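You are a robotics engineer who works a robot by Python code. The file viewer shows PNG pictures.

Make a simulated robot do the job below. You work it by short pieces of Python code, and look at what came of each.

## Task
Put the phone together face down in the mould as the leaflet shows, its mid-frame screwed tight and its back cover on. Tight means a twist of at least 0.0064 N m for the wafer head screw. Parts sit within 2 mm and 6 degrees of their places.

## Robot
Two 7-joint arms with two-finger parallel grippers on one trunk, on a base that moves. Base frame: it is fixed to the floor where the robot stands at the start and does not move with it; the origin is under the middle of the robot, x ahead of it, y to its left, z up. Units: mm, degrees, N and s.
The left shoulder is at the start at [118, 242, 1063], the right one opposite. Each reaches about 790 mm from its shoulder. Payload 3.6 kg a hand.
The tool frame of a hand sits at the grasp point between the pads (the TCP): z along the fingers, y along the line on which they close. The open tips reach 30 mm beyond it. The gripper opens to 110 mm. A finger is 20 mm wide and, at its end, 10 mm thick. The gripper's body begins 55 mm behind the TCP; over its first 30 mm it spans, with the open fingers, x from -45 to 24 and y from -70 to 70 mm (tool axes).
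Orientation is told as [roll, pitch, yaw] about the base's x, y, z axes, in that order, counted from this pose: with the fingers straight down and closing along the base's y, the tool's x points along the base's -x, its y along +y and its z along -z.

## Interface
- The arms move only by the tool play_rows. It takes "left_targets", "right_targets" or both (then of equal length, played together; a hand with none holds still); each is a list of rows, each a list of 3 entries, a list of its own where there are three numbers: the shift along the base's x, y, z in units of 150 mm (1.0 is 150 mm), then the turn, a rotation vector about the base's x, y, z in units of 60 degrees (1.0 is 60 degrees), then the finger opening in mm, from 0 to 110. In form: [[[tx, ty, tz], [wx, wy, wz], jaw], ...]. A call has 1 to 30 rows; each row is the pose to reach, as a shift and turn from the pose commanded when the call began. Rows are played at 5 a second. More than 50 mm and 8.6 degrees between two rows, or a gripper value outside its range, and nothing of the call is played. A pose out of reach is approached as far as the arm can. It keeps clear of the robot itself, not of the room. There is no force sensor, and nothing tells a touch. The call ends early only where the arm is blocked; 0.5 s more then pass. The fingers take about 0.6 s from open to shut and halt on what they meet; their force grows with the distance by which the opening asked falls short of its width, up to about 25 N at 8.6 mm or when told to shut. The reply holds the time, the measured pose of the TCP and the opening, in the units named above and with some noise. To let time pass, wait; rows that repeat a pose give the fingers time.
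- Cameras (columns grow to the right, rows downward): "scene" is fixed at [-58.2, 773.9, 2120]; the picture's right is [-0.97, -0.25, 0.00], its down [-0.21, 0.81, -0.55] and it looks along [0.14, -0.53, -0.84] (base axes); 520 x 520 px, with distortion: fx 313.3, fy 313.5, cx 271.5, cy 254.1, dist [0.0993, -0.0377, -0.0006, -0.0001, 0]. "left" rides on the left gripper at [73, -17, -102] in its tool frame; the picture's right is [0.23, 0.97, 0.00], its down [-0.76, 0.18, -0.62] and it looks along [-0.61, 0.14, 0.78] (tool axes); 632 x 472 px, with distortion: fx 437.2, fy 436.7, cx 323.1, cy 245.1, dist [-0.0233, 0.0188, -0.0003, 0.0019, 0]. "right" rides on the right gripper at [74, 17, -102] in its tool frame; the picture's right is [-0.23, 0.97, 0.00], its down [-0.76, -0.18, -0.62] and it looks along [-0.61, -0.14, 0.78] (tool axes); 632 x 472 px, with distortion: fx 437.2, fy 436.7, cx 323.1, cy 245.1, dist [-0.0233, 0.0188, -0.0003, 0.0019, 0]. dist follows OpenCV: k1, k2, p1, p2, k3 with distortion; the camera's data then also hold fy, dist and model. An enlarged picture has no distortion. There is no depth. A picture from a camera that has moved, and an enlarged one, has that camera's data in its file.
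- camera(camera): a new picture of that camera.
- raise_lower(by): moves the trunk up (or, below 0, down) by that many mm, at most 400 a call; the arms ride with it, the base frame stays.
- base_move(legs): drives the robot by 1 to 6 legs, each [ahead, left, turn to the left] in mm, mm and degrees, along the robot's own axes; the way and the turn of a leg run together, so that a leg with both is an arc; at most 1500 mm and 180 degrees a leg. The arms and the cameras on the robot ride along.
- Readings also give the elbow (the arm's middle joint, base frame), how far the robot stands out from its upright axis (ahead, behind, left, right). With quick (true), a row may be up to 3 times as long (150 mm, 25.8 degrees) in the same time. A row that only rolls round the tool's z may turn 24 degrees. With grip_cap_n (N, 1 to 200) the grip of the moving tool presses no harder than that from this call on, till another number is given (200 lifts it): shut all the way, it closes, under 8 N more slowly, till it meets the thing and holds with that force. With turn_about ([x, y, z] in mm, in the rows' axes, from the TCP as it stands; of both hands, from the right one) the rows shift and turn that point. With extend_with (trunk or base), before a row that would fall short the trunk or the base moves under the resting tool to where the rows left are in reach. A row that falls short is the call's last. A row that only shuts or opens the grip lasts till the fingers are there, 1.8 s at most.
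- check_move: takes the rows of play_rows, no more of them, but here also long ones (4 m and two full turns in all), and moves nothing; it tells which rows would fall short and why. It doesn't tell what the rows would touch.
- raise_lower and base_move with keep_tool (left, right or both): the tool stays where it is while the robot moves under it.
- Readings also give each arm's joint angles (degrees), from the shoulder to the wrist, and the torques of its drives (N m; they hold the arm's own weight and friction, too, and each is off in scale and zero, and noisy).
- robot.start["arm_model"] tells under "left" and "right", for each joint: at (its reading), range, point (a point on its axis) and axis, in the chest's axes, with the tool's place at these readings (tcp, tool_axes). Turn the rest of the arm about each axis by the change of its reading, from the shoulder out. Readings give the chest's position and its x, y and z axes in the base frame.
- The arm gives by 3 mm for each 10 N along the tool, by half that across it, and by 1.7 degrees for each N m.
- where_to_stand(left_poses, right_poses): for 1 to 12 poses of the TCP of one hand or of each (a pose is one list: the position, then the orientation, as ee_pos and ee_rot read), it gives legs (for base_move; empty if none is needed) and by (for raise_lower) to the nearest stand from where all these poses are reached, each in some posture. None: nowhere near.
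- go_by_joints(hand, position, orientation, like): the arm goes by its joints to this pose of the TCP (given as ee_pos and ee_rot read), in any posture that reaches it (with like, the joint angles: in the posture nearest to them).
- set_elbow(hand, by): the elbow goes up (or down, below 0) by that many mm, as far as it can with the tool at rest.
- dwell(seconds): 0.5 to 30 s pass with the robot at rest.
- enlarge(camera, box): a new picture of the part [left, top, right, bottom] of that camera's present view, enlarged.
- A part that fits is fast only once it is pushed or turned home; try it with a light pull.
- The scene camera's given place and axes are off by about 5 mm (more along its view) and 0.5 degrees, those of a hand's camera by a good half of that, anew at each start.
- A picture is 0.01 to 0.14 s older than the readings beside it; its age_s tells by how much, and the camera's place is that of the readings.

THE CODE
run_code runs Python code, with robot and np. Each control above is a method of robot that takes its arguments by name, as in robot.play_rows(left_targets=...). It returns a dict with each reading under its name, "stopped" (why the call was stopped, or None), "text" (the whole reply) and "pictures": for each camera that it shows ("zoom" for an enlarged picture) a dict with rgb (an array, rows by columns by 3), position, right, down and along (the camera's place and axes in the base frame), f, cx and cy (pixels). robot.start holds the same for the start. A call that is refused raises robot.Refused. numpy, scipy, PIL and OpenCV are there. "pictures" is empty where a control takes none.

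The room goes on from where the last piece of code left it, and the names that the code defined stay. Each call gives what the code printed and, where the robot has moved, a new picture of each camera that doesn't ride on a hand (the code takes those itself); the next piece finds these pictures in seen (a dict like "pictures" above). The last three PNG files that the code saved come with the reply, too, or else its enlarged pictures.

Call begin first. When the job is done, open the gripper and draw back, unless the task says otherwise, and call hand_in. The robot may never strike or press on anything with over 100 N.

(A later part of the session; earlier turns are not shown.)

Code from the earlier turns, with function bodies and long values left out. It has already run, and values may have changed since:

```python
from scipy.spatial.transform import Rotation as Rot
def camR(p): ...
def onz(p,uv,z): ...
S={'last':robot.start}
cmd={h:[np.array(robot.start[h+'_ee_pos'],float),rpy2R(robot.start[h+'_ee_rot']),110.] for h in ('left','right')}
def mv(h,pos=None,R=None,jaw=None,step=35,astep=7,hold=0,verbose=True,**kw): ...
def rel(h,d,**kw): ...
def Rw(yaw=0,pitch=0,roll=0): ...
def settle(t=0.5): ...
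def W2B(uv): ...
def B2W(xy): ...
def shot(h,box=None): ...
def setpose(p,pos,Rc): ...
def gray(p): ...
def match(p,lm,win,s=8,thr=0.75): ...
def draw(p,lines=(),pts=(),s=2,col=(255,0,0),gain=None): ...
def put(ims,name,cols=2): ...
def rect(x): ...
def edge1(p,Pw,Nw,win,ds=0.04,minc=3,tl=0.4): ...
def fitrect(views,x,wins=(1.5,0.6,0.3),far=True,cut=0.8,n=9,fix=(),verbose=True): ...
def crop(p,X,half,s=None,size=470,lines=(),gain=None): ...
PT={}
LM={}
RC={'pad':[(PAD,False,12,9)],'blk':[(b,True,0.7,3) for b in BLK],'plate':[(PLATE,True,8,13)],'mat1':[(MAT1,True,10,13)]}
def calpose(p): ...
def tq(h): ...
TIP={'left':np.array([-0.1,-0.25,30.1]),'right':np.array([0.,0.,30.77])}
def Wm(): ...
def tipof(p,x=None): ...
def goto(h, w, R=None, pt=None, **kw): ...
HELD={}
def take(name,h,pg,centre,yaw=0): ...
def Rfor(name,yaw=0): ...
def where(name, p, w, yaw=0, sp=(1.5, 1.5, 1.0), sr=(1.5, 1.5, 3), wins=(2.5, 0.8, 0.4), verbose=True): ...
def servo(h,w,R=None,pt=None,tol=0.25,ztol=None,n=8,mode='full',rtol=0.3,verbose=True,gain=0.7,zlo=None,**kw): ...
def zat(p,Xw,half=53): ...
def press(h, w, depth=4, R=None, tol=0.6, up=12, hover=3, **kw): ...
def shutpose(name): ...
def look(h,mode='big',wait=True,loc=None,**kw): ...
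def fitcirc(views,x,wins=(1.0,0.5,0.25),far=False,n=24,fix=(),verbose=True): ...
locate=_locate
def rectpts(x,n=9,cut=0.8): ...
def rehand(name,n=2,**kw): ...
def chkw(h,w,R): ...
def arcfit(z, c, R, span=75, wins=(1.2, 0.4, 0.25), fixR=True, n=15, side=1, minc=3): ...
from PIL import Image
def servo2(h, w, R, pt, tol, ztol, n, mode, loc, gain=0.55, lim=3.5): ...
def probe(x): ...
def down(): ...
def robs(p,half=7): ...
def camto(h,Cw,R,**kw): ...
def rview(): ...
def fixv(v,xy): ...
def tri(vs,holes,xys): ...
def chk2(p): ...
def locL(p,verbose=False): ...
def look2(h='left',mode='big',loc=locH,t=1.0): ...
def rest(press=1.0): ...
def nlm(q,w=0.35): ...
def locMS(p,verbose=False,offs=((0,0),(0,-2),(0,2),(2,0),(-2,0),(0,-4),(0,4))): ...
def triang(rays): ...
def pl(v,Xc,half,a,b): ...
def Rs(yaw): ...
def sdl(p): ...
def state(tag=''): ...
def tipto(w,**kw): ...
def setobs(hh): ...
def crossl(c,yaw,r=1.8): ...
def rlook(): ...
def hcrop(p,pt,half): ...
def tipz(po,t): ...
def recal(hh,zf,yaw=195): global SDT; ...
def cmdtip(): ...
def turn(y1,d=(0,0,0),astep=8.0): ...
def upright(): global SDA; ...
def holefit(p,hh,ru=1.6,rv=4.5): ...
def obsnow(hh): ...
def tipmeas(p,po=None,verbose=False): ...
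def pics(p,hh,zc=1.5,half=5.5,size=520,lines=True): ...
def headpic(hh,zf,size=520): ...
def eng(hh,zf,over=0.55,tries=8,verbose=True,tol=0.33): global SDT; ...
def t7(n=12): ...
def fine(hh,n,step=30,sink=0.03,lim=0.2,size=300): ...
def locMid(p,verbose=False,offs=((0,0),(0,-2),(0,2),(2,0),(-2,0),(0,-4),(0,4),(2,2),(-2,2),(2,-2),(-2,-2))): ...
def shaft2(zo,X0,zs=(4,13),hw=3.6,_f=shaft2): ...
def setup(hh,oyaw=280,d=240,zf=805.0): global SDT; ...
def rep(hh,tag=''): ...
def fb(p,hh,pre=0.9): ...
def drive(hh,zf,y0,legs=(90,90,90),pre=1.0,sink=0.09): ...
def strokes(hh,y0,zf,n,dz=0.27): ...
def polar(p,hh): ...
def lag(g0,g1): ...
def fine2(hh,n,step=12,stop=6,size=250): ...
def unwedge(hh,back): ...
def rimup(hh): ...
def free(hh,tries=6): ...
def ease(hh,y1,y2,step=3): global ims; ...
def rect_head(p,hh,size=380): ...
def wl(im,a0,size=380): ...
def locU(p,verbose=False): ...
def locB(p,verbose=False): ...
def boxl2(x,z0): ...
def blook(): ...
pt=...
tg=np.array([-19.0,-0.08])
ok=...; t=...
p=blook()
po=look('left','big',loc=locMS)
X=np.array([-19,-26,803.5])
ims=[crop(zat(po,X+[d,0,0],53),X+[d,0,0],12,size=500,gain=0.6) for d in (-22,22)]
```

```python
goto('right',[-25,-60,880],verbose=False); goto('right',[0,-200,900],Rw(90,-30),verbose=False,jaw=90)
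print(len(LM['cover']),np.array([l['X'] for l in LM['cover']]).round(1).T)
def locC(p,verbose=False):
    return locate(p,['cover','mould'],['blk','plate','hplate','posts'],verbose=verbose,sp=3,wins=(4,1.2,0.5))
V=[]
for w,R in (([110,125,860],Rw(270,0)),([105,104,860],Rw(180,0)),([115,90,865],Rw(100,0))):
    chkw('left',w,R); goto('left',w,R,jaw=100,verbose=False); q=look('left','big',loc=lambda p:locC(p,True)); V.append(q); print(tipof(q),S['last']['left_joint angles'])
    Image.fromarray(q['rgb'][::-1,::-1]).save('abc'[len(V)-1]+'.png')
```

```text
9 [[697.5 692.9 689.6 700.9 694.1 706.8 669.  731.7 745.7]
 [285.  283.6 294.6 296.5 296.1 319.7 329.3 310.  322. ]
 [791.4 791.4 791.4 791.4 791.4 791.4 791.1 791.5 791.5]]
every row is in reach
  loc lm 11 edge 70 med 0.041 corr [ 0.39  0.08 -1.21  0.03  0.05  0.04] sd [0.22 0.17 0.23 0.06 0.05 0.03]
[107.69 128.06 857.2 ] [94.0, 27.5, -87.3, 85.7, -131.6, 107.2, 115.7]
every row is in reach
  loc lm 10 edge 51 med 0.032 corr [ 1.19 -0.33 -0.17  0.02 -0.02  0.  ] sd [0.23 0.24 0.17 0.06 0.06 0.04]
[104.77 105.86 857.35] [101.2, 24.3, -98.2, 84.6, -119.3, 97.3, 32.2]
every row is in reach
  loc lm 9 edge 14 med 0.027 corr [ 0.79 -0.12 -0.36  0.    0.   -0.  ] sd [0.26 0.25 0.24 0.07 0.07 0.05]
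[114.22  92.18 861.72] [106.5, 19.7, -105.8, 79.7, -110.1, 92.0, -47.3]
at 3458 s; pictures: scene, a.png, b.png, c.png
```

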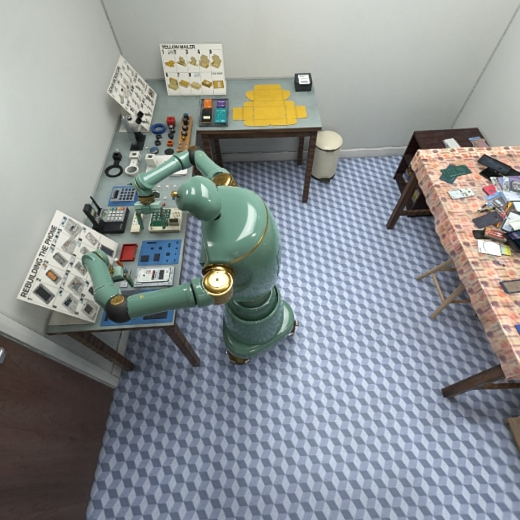

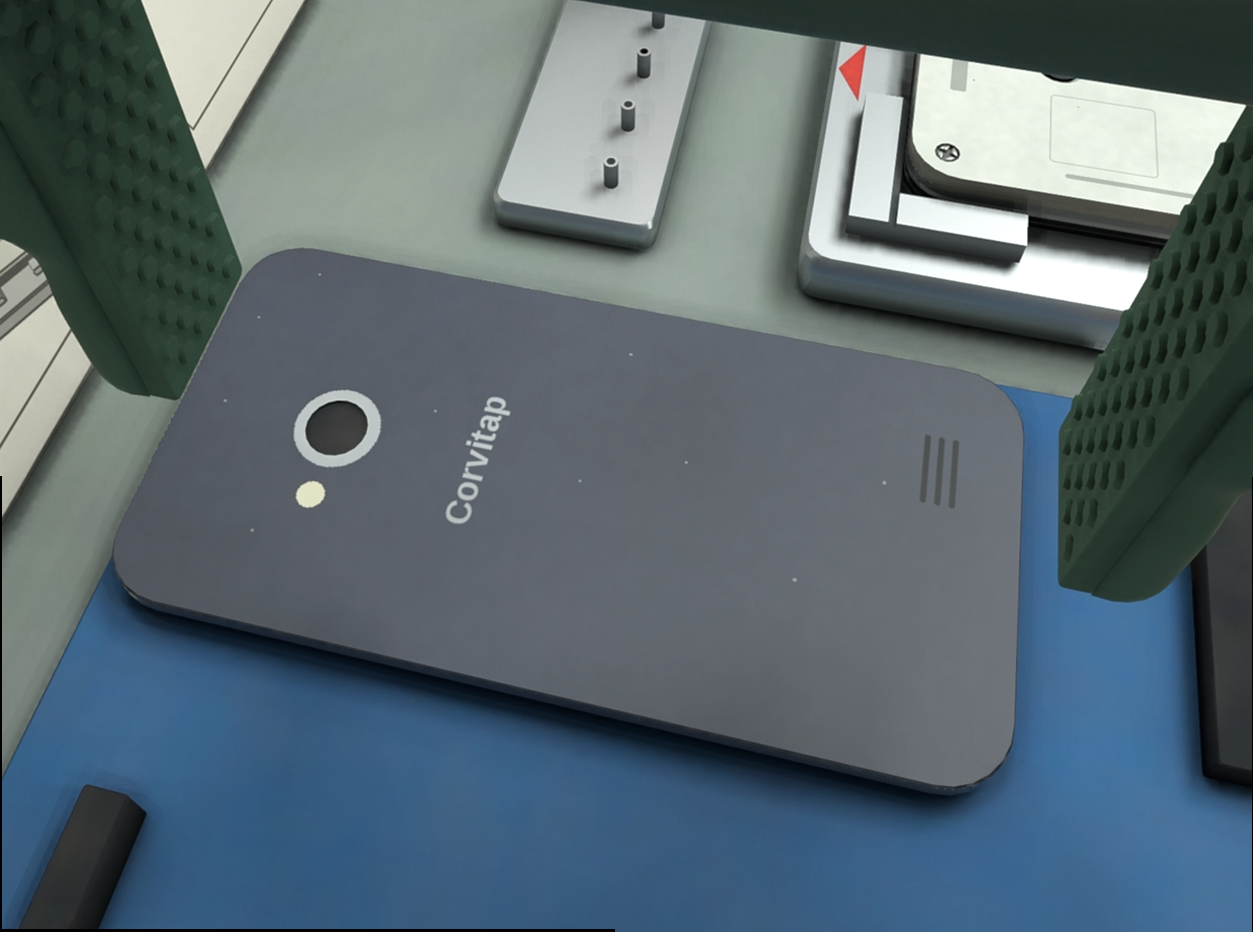

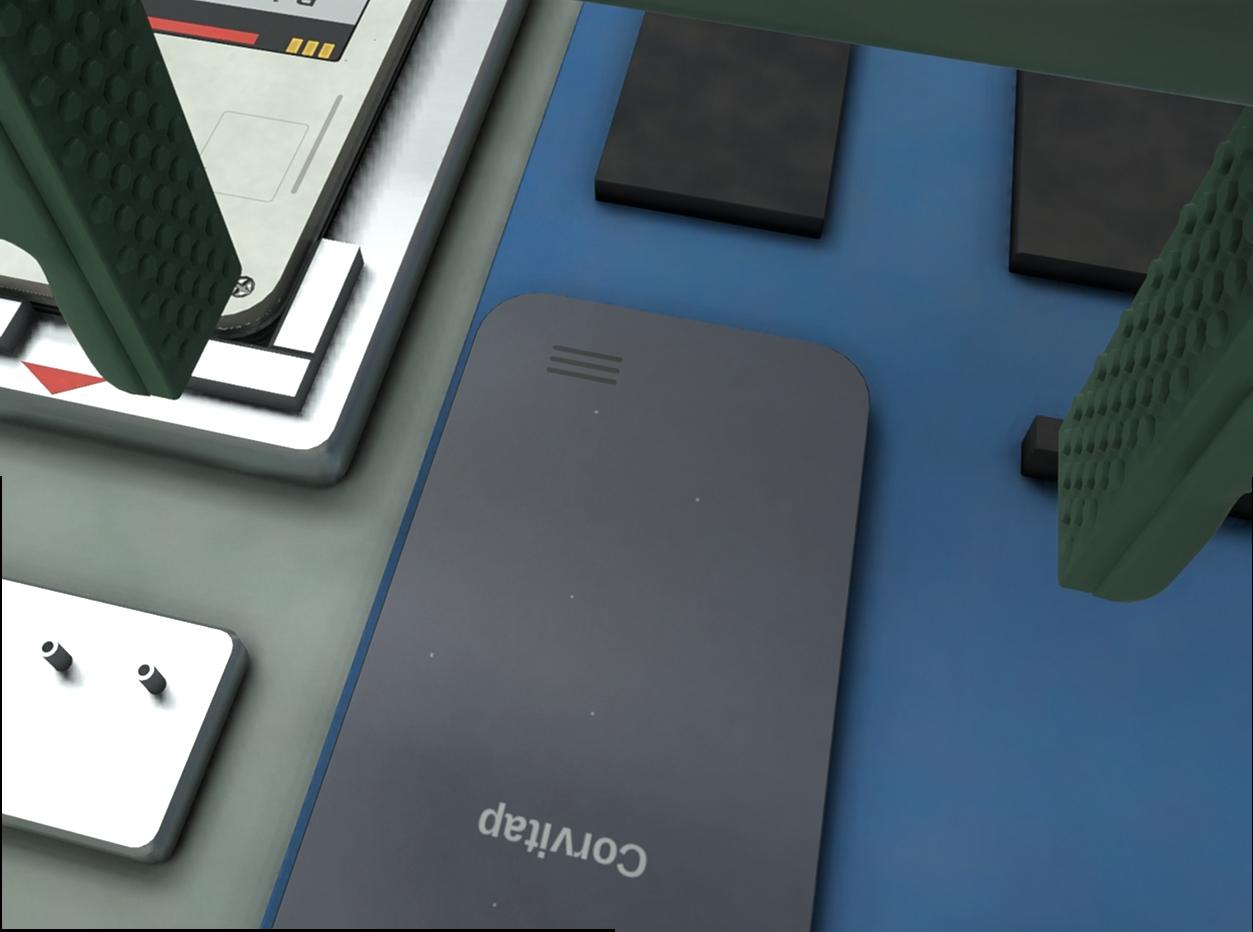

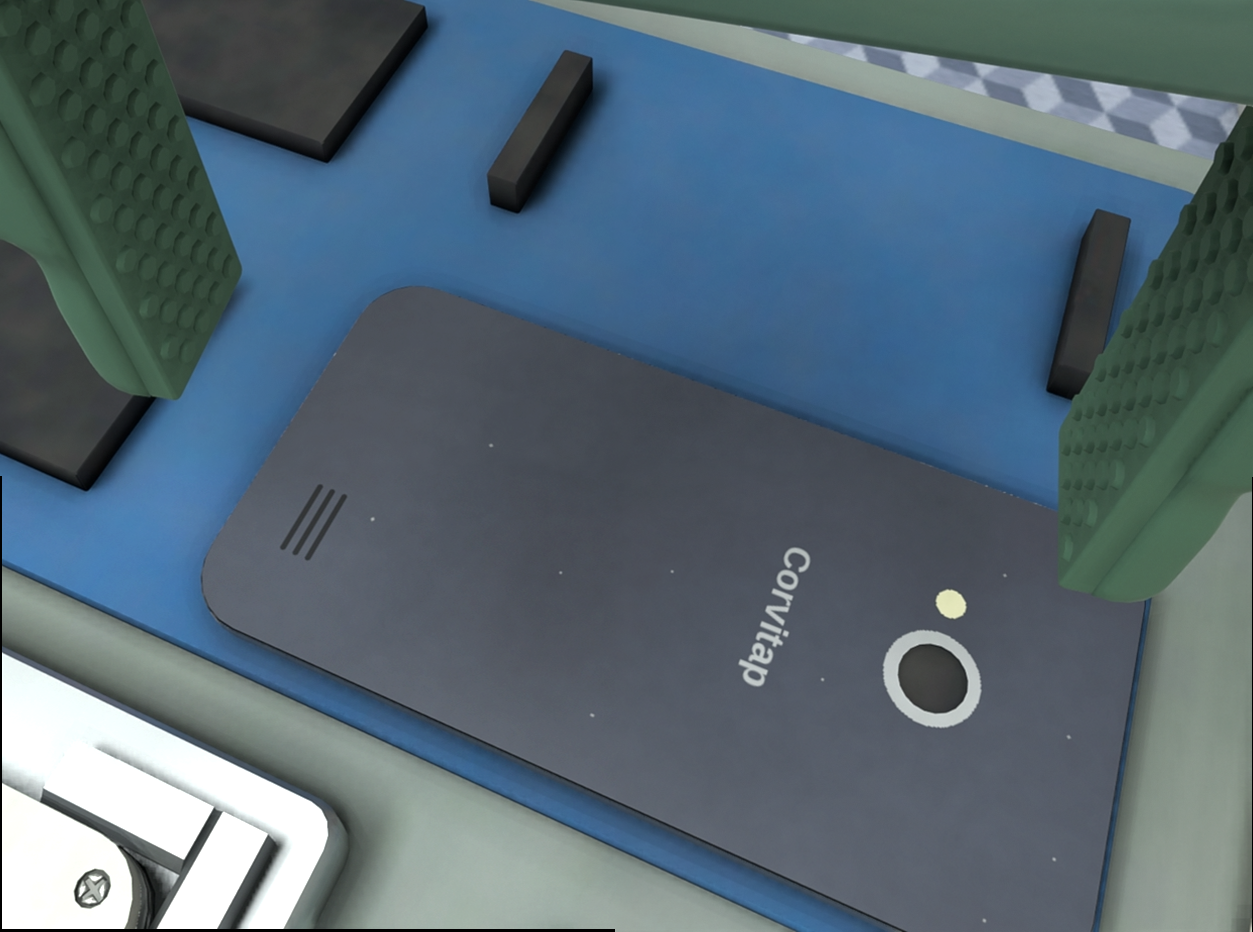

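```python
def unrot(p,xy): H_,W_=p['rgb'].shape[:2]; return (W_-1-xy[0],H_-1-xy[1])
for xy in [(1022,600),(600,300),(170,420),(600,700),(337,428)]: print(xy,B2W(onz(V[0],unrot(V[0],xy),791.4)))
a=[B2W(onz(V[0],unrot(V[0],xy),791.4)) for xy in [(1021,600),(600,299),(171,420),(600,703),(337,428)]]
x0=[(a[0][0]+a[2][0])/2,(a[1][1]+a[3][1])/2,791.4,a[2][0]-a[0][0],a[3][1]-a[1][1],0]; print(x0)
xc=fitrect(V,x0,far=False,cut=12,n=15,fix=(2,)); xc2=fitrect(V,xc,far=True,cut=12,n=15,fix=(2,))
hc=fitcirc([V[0],V[2]],[a[4][0],a[4][1],791.4,6.5],fix=()); hc2=fitcirc([V[0],V[2]],[hc[0],hc[1],hc[2],4.7],far=False,fix=(2,)); print(hc[:2]-xc[:2])
goto('left',[110,150,860],Rw(270,-20),verbose=False); q=look('left','big',loc=lambda p:locC(p,True)); V.append(q); ims=[]
for X in (xc[:3]+[0,xc[4]/2,-2],xc[:3]+[-65,xc[4]/2-2,-2],xc[:3]+[65,xc[4]/2-2,-2]):
    ims.append(crop(zat(q,X,53),X,9,size=500,gain=0.5,lines=[rect(xc),rect(np.r_[xc[:2],786.1,xc[3:]])]))
put(ims,'a.png',cols=3)
```

```text
(1022, 600) [ 45.51 110.21 791.4 ]
(600, 300) [124.3   68.76 791.4 ]
(170, 420) [192.51 110.4  791.4 ]
(600, 700) [107.46 140.44 791.4 ]
(337, 428) [163.12 105.35 791.4 ]
[np.float64(119.00118015868266), np.float64(104.7027842692741), 791.4, np.float64(146.67760517433223), np.float64(72.33744265020628), 0]
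[119.14 105.23 791.4  146.13  72.12   0.03] n [30 43 39 40] med 0.035
[119.14 105.22 791.4  146.13  72.19   0.02] n [30 43 24 27] med 0.049
[162.35 106.01 791.44   6.53] n 27 med 0.057
[163.28 105.22 791.44   5.4 ] n 48 med 0.022
[43.21  0.78]
  loc lm 11 edge 99 med 0.060 corr [ 0.64  0.1  -1.1   0.01  0.03 -0.  ] sd [0.18 0.09 0.19 0.03 0.03 0.03]
at 3464 s; pictures: scene, a.png
```

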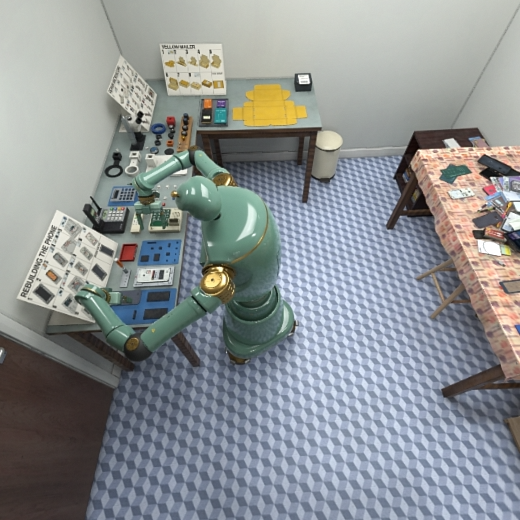

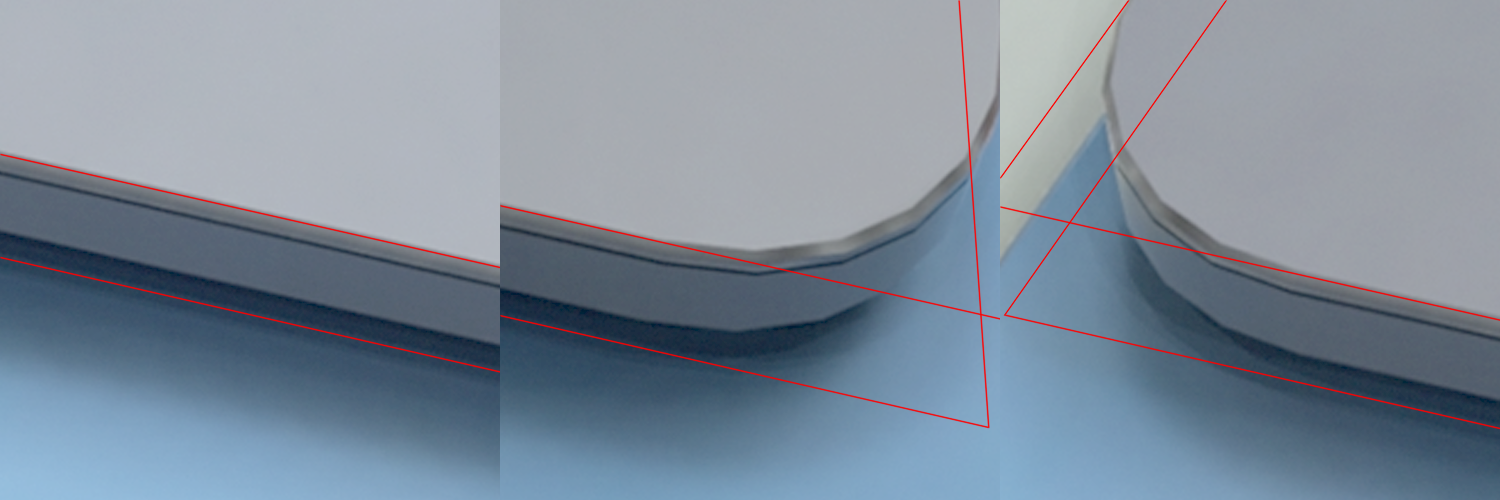

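```python
PT['cover']=xc.copy(); RC['cover']=[(xc.copy(),True,12,11),(np.r_[163.28,105.22,791.42,5.4,-1,0],False,0,4)]
def locMo(p,verbose=False,offs=((0,0),(0,-2),(0,2),(2,0),(-2,0),(0,-4),(0,4))):
    gray(p); p0=calpose(p); best=None
    for o in offs:
        pr=setpose(p0,p0['position']+Wm()@np.array([o[0],o[1],0.]),camR(p0))
        q=locate(p,['mould'],['blk','plate','hplate','posts','mat1','ris'],verbose=False,sp=2.0,sr=0.1,prior=pr)
        if not q['ok']: continue
        EP=[e for k in ('blk','plate') for (xr,far,cut,n) in RC[k] for e in rectpts(xr,n,cut) if np.dot(e[3:],B2W(q['position'])-e[:3])<0]
        ds=[edge1(q,e[:3],e[3:],0.45) for e in EP]; q['n']=sum(d is not None and abs(d)<0.15 for d in ds)+3*sum(match(q,lm,0.35,s=8) is not None for lm in LM['mould'])
        if verbose: print(o,q['n'],q['sd'][:3],tipof(q))
        if best is None or q['n']>best['n']: best=q
    return best
V2=[]
for w,R in (([0,10,860],Rw(270,0)),([5,0,850],Rw(180,0)),([5,-5,860],Rw(90,0))):
    t=B2W(cmd['left'][0]+cmd['left'][1]@TIP['left'])
    if t[0]>50: goto('left',[0,130,870],Rw(270,0),verbose=False)
    goto('left',w,R,verbose=False); q=look('left','big',loc=locMo); V2.append(q); qm=locMS(q); print(q['n'],q['sd'][:3],tipof(q),'phone shift',tipof(q)-tipof(qm),Wm().T@Rot.from_matrix(camR(q)@camR(qm).T).as_rotvec(degrees=True))
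xm=fitrect(V2,RC['mid'][0][0],cut=9,n=15,fix=(2,)); xw=fitrect(V2,RC['mid'][1][0],far=False,cut=2,fix=(2,))
Image.fromarray(draw(V2[1],[W2B(rect(xm))],s=1)).save('a.png')
```

```text
62 [0.19 0.16 0.1 ] [ -1.3   10.52 859.22] phone shift [-0.57 -0.28  0.06] [ 0.07 -0.2   0.07]
68 [0.2  0.21 0.14] [  4.7    1.85 846.95] phone shift [-0.37 -0.24  0.17] [ 0.1  -0.12  0.03]
57 [0.22 0.11 0.09] [  4.08  -2.86 856.81] phone shift [-0.27 -0.27  0.14] [ 0.05 -0.02  0.1 ]
[ -0.23  -0.19 803.86 144.3   70.19   0.04] n [26 38 27 27] med 0.036
[-19.28  -0.21 803.88  54.95  52.97   0.01] n [27 27 27 27] med 0.023
at 3474 s; pictures: scene, a.png
```

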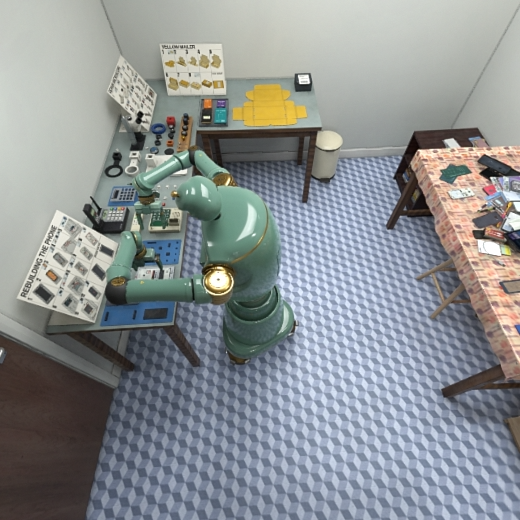

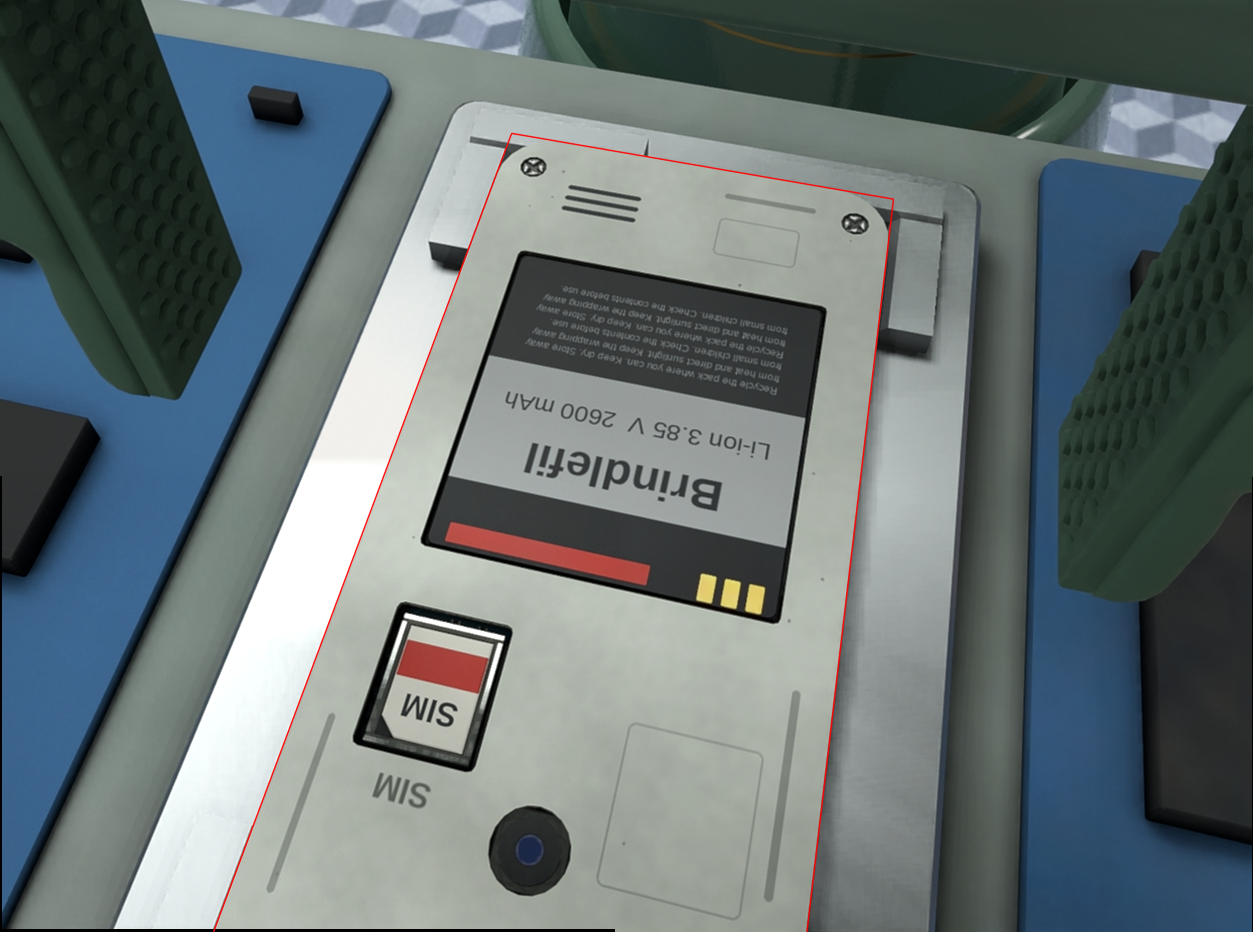

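```python
def locC(p,verbose=False):
    q=locate(p,['cover','mould'],['cover','blk','plate','hplate','posts'],verbose=verbose,sp=3,wins=(4,1.2,0.5))
    q2=locate(p,['cover'],['cover'],prior=q,centre=xc[:3],sp=np.array([.4,.4,.15]),sr=np.array([.05,.05,.2]),wins=(0.6,0.35),verbose=verbose)
    return q2 if q2['ok'] else q
goto('left',[0,105,865],Rw(180),verbose=False,jaw=82); goto('left',[xc[0],xc[1],840],verbose=False); goto('left',[xc[0],xc[1],803],verbose=False,step=12)
p=servo('left',[xc[0],xc[1],795.5],Rw(180),tol=0.7,ztol=0.8,mode='big',loc=locC); locC(p,True)
Image.fromarray(draw(p,[W2B(rect(xc))],s=1,gain=0.8)).save('a.png')
```

```text
servo left it 3 at [119.02 105.6  795.84] err [-0.12  0.37  0.34] rot err [0.11 0.04 0.02] sd [0.05 0.03 0.07] OK
  loc lm 8 edge 63 med 0.041 corr [ 0.53  0.1  -1.1   0.05  0.03  0.12] sd [0.13 0.15 0.13 0.06 0.05 0.03]
  loc lm 7 edge 46 med 0.035 corr [-0.03  0.01  0.05 -0.    0.02 -0.  ] sd [0.05 0.03 0.07 0.05 0.04 0.03]
at 3483 s; pictures: scene, a.png
```

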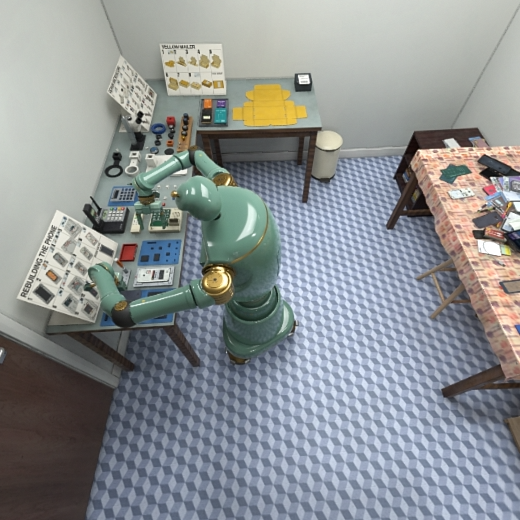

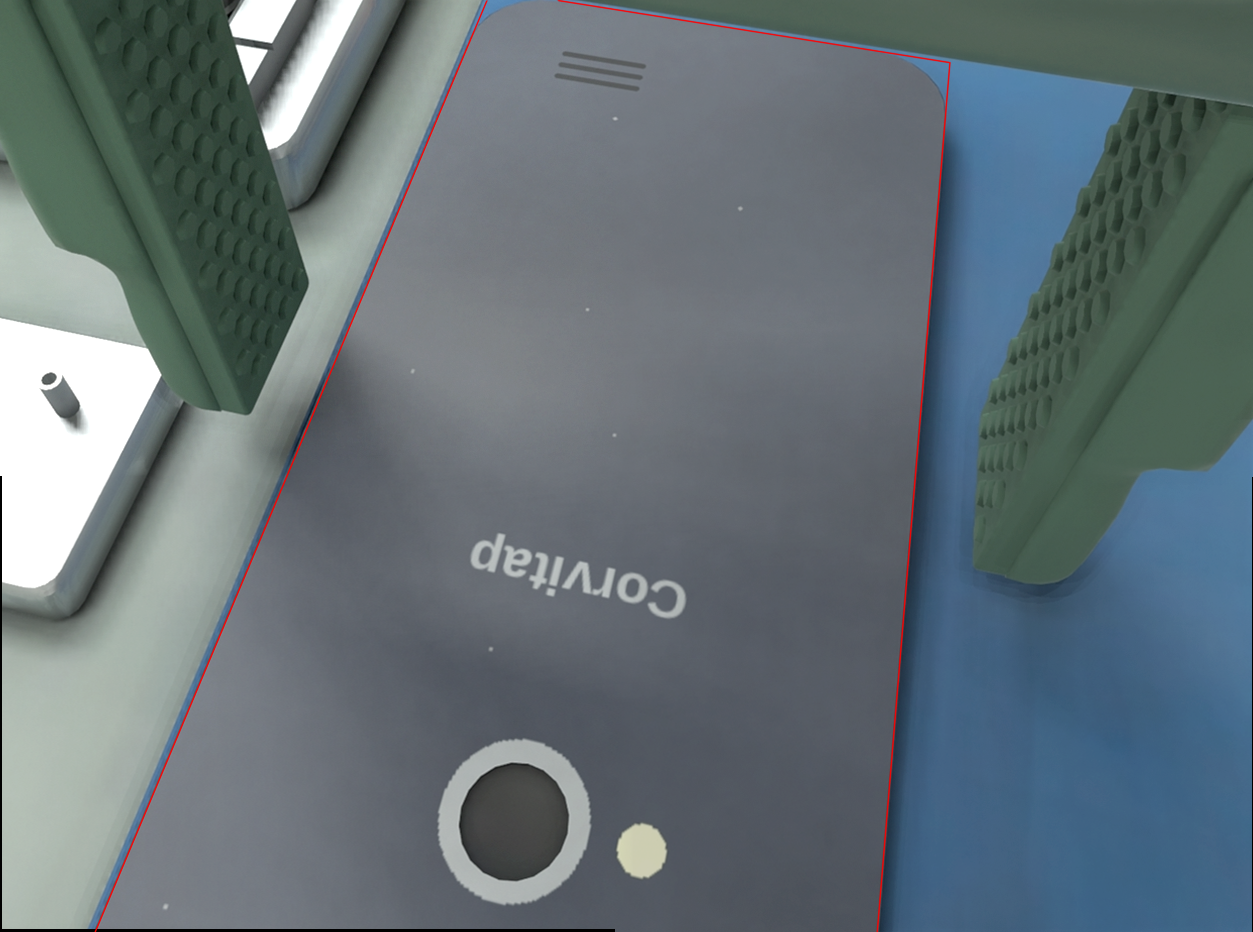

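```python
mv('left',jaw=78,verbose=False)
p=servo2('left',[xc[0],xc[1],788.3],Rw(180),TIP['left'],(0.8,0.5),0.4,12,'big',locC)
mv('left',jaw=0,verbose=False,grip_cap_n=6); settle(1.2); p=look('left','big',loc=locC); print(tipof(p),S['last']['left_finger_gap'])
if 787.3<tipof(p)[2]<789.2:
    mv('left',jaw=0,verbose=False,grip_cap_n=12); settle(1.0); p=look('left','big',loc=locC); print(tipof(p),S['last']['left_finger_gap'])
    take('cover','left',p,[xc[0],xc[1],791.4],0); HELD['cover']['box']='big'; shutpose('cover')
    rel('left',[0,0,12],step=4,verbose=False); q=rehand('cover'); print(S['last']['left_finger_gap'])
    Image.fromarray(draw(q,[W2B(rect(xc))],s=1,gain=0.8)).save('a.png')
```

```text
servo2 it 3 at [119.27 105.55 788.22] err [-0.13 -0.32 -0.08] OK 
[118.8  105.08 787.75] 72.0
[118.86 105.12 787.98] 71.9
cover [ 0.3  -0.11 -3.42]
cover in tool [ 0.42 -0.11 -3.84] tilt [   0.26   -1.19 -179.95]
  loc lm 7 edge 33 med 0.023 corr [ 0.    0.    0.    0.01  0.   -0.  ] sd [0.06 0.03 0.13 0.23 0.09 0.04]
cover in tool [ 0.42 -0.11 -3.83] tilt [   0.26   -1.17 -179.95]
71.9
at 3493 s; pictures: scene, a.png
```

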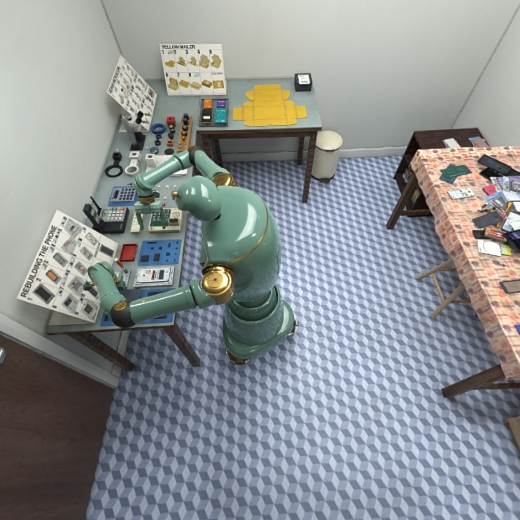

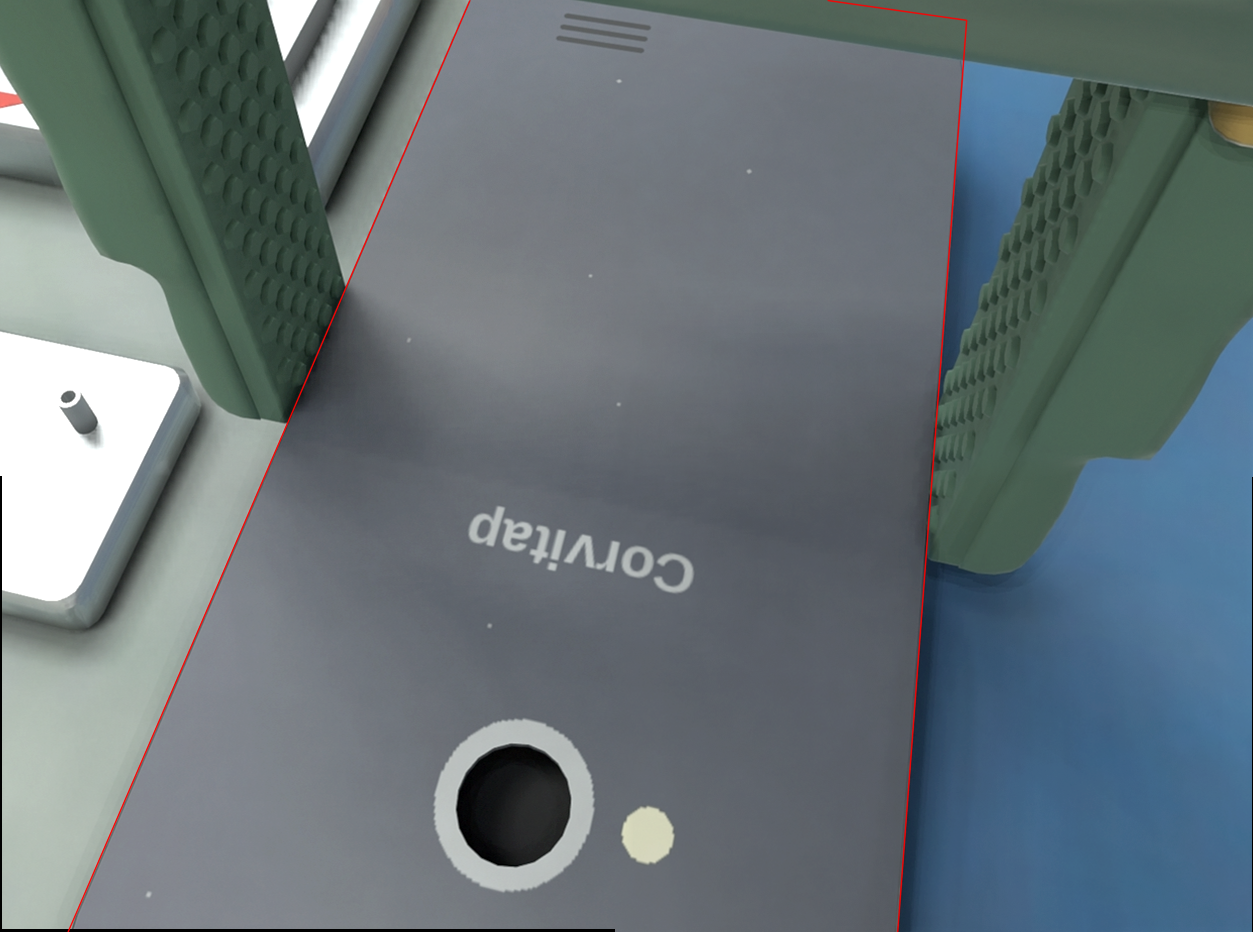

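```python
H=HELD['cover']; pt=H['pt']
camto('right',[-18,-400,930],Rw(90,-55),verbose=False)
goto('left',[xc[0],xc[1],840],pt=pt,verbose=False,step=15); goto('left',[0,100,860],pt=pt,verbose=False,step=25)
chkw('left',[0,0,975],Rfor('cover')); goto('left',[0,0,975],Rfor('cover'),pt=pt,verbose=False,step=25)
q=rehand('cover'); pt=H['pt']; pl=calpose(shot('left')); pr=calpose(shot('right')); X=tipof(pl,pt); print(X,B2W(pr['position']))
Image.fromarray(pr['rgb'][::-1,::-1]).save('b.png'); ims=[]
for du in (-58,-22,58):
    Y=X+[du,-30,-4]; ims.append(crop(zat(pr,Y,53),Y,22,size=600,gain=0.6,lines=[rect(np.r_[X,146.13,72.12,0]),rect(np.r_[X-[0,0,5],146.13,72.12,0])]))
put(ims,'a.png',cols=3)
```

```text
every row is in reach
cover in tool [ 0.47 -0.11 -3.64] tilt [   0.6    -0.9  -179.99]
  loc lm 8 edge 29 med 0.032 corr [ 0.  0. -0. -0.  0. -0.] sd [0.07 0.03 0.13 0.22 0.09 0.04]
cover in tool [ 0.47 -0.11 -3.64] tilt [   0.59   -0.91 -179.99]
[ -1.68   1.08 971.88] [ -18.17 -396.51  934.44]
at 3499 s; pictures: scene, b.png, a.png
```

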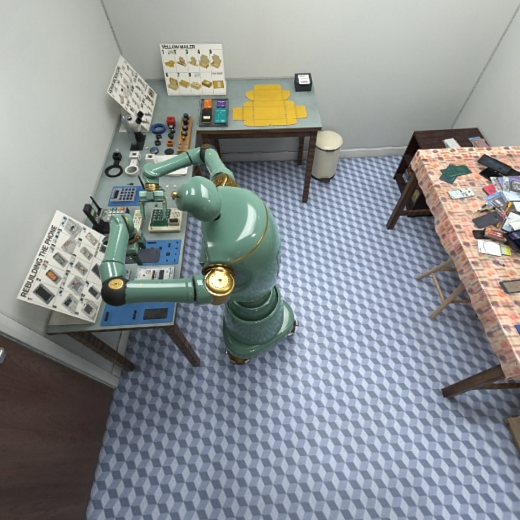

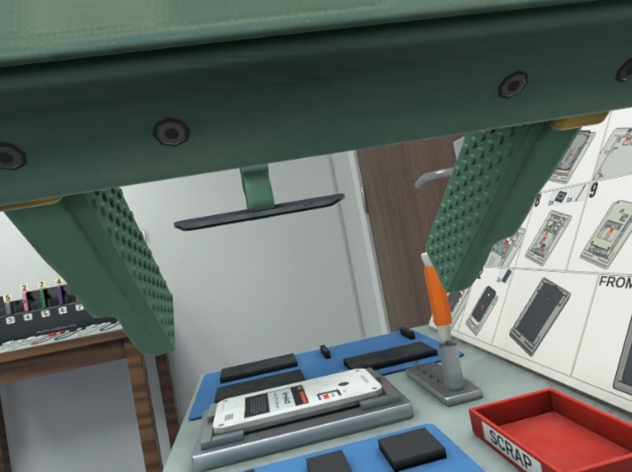

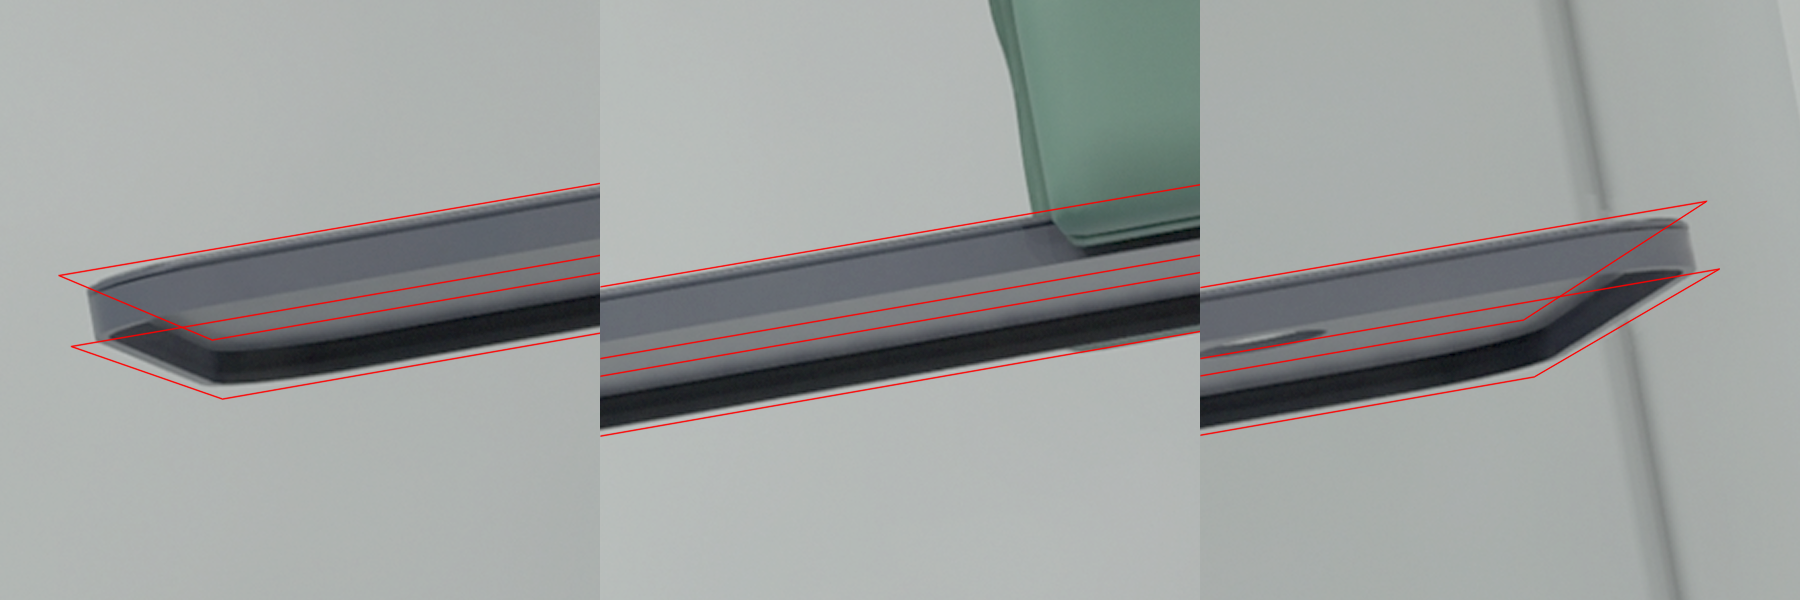

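```python
tg=np.array([-0.24,-0.2]); RCV=lambda:Rfor('cover',0.05)
goto('left',[1,-1,830],RCV(),pt=pt,verbose=False,step=25); goto('left',[1,-1,815],pt=pt,verbose=False,step=10)
camto('right',[-5,-300,905],Rw(90,-48),verbose=False); print(B2W(cmd['right'][0]+cmd['right'][1]@TIP['right']))
q=rehand('cover'); pt=H['pt']
def locMo1(p,verbose=False): return locMo(p,offs=((0,0),(0,-2),(2,0)))
p=servo('left',[tg[0],tg[1],810],RCV(),pt=pt,tol=0.6,ztol=0.7,mode='big',loc=locMo1,rtol=0.2); print(p['n'],p['sd'])
pf=look('left','full',loc=locMo1); print(tipof(pf,pt),pf['n'],pf['sd'])
def side(name='a.png',zc=806,half=13):
    pr=look('right','big',loc=locMo1); S['prr']=pr; ims=[]
    for du in (-67,67):
        Y=np.array([du,-33,zc]); ims.append(crop(zat(pr,Y,53),Y,half,size=650,gain=0.6))
    put(ims,name,cols=2); return pr
pr=side(); Image.fromarray(draw(p,[W2B(rect(xm))],s=1)).save('b.png'); Image.fromarray(pr['rgb'][::-1,::-1]).save('c.png')
```

```text
[  13.06 -152.84  869.95]
cover in tool [ 0.36 -0.1  -3.66] tilt [   0.38   -1.08 -179.96]
  loc lm 7 edge 33 med 0.024 corr [ 0. -0.  0.  0. -0.  0.] sd [0.06 0.03 0.14 0.22 0.09 0.04]
cover in tool [ 0.36 -0.1  -3.66] tilt [   0.38   -1.07 -179.96]
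servo left it 5 at [ -0.18   0.07 809.7 ] err [ 0.06  0.27 -0.3 ] rot err [-0.11 -0.11  0.02] sd [0.22 0.26 0.17] OK
23 [0.22 0.26 0.17 0.08 0.07 0.04]
[  1.38  -0.09 809.8 ] 20 [0.28 0.2  0.15 0.06 0.07 0.04]
at 3510 s; pictures: scene, a.png, b.png, c.png
```

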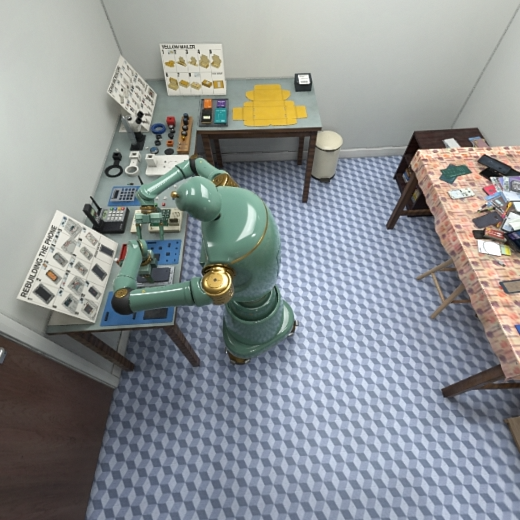

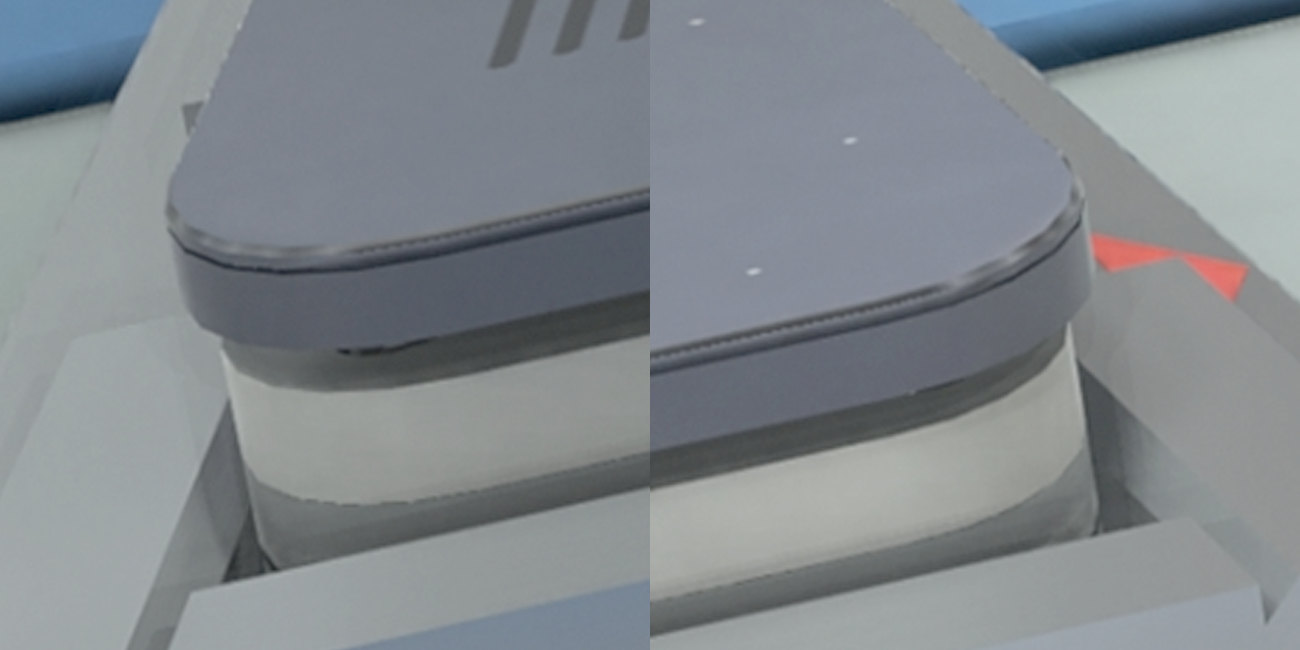

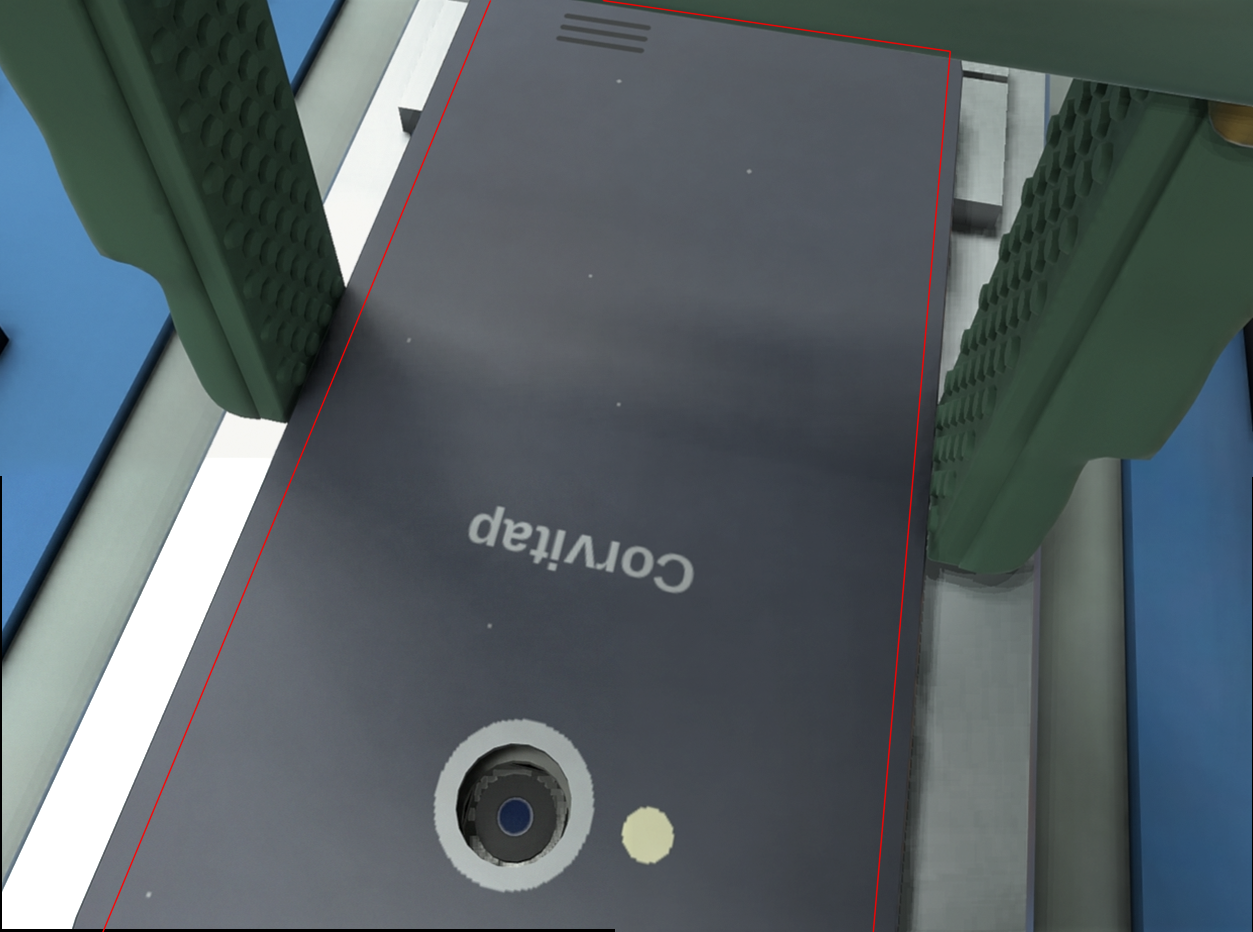

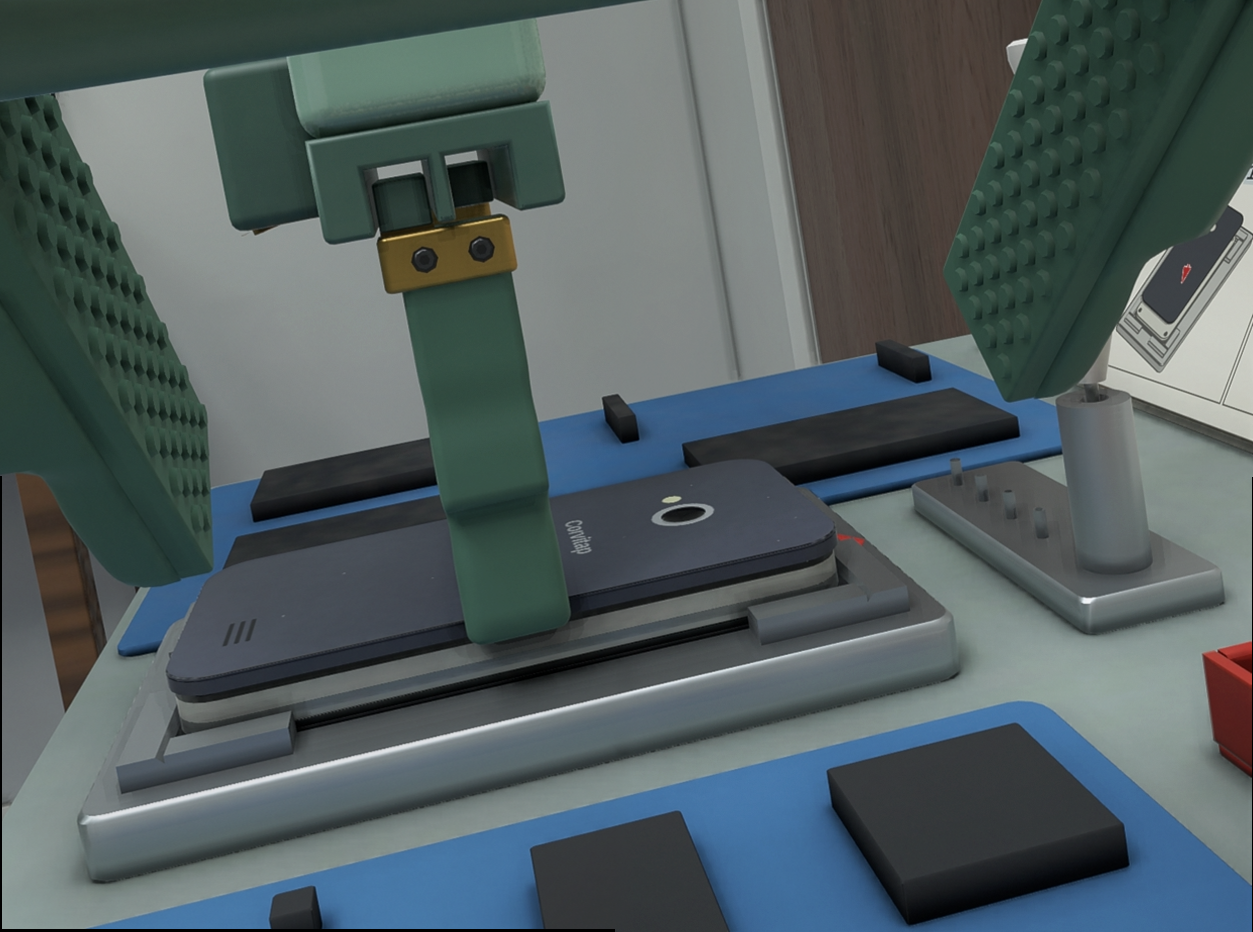

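```python
def lens(p):
    X=np.array([43.8,-0.25,802.9]); z=zat(p,X,53); c_,R_,e,n=arcfit(z,X,1.45,span=175,fixR=False,n=24,wins=(0.7,0.35,0.2)); return c_[:2],R_,n
print(lens(p))
def clook():
    p=look('left','big',loc=locMo1); return p
ok=False
for k in range(5):
    p=servo2('left',[tg[0],tg[1],808.4],None,pt,(0.3,0.3),0.5,8,'big',locMo1); t=tipof(p,pt); print('  lens',lens(p)); t0=tq('left')
    rel('left',Wm()@np.r_[(tg-t[:2])*0.5,806.2-t[2]],verbose=False); p=clook(); q=rehand('cover',n=1); pt=H['pt']; t=tipof(p,pt); print('down',t,lens(p),(tq('left')-t0)[:3])
    if t[2]<806.9: ok=True; break
    if k<4: rel('left',[0,0,2.2],verbose=False)
side()
```

```text
(array([43.5 , -0.36]), np.float64(1.6067318177811367), 24)
servo2 it 8 at [ -1.57  -0.06 808.22] err [ 1.32 -0.14 -0.18] not within tol 
  lens (array([43.57, -0.35]), np.float64(1.6072225326616578), 24)
  loc lm 7 edge 31 med 0.029 corr [-0.08 -0.03 -0.23 -0.24  0.08 -0.01] sd [0.07 0.04 0.15 0.24 0.09 0.04]
cover in tool [ 0.43 -0.13 -3.9 ] tilt [   0.25   -1.46 -179.97]
down [ -0.45  -0.13 807.02] (array([43.53, -0.27]), np.float64(1.6865612609926306), 24) [-0.75 -0.66 -0.25]
servo2 it 8 at [  0.4   -0.51 808.35] err [-0.64  0.31 -0.05] not within tol 
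  lens (array([43.53, -0.3 ]), np.float64(1.6073411323969073), 24)
  loc lm 6 edge 31 med 0.024 corr [-0.02  0.02 -0.01  0.02 -0.56  0.  ] sd [0.06 0.04 0.15 0.25 0.1  0.04]
cover in tool [ 0.45 -0.11 -3.91] tilt [   1.13   -1.42 -179.96]
down [  0.53   0.3  806.86] (array([43.12, -0.05]), np.float64(1.7078199119701003), 23) [-0.51  0.81 -0.88]
at 3530 s; pictures: scene, a.png
```

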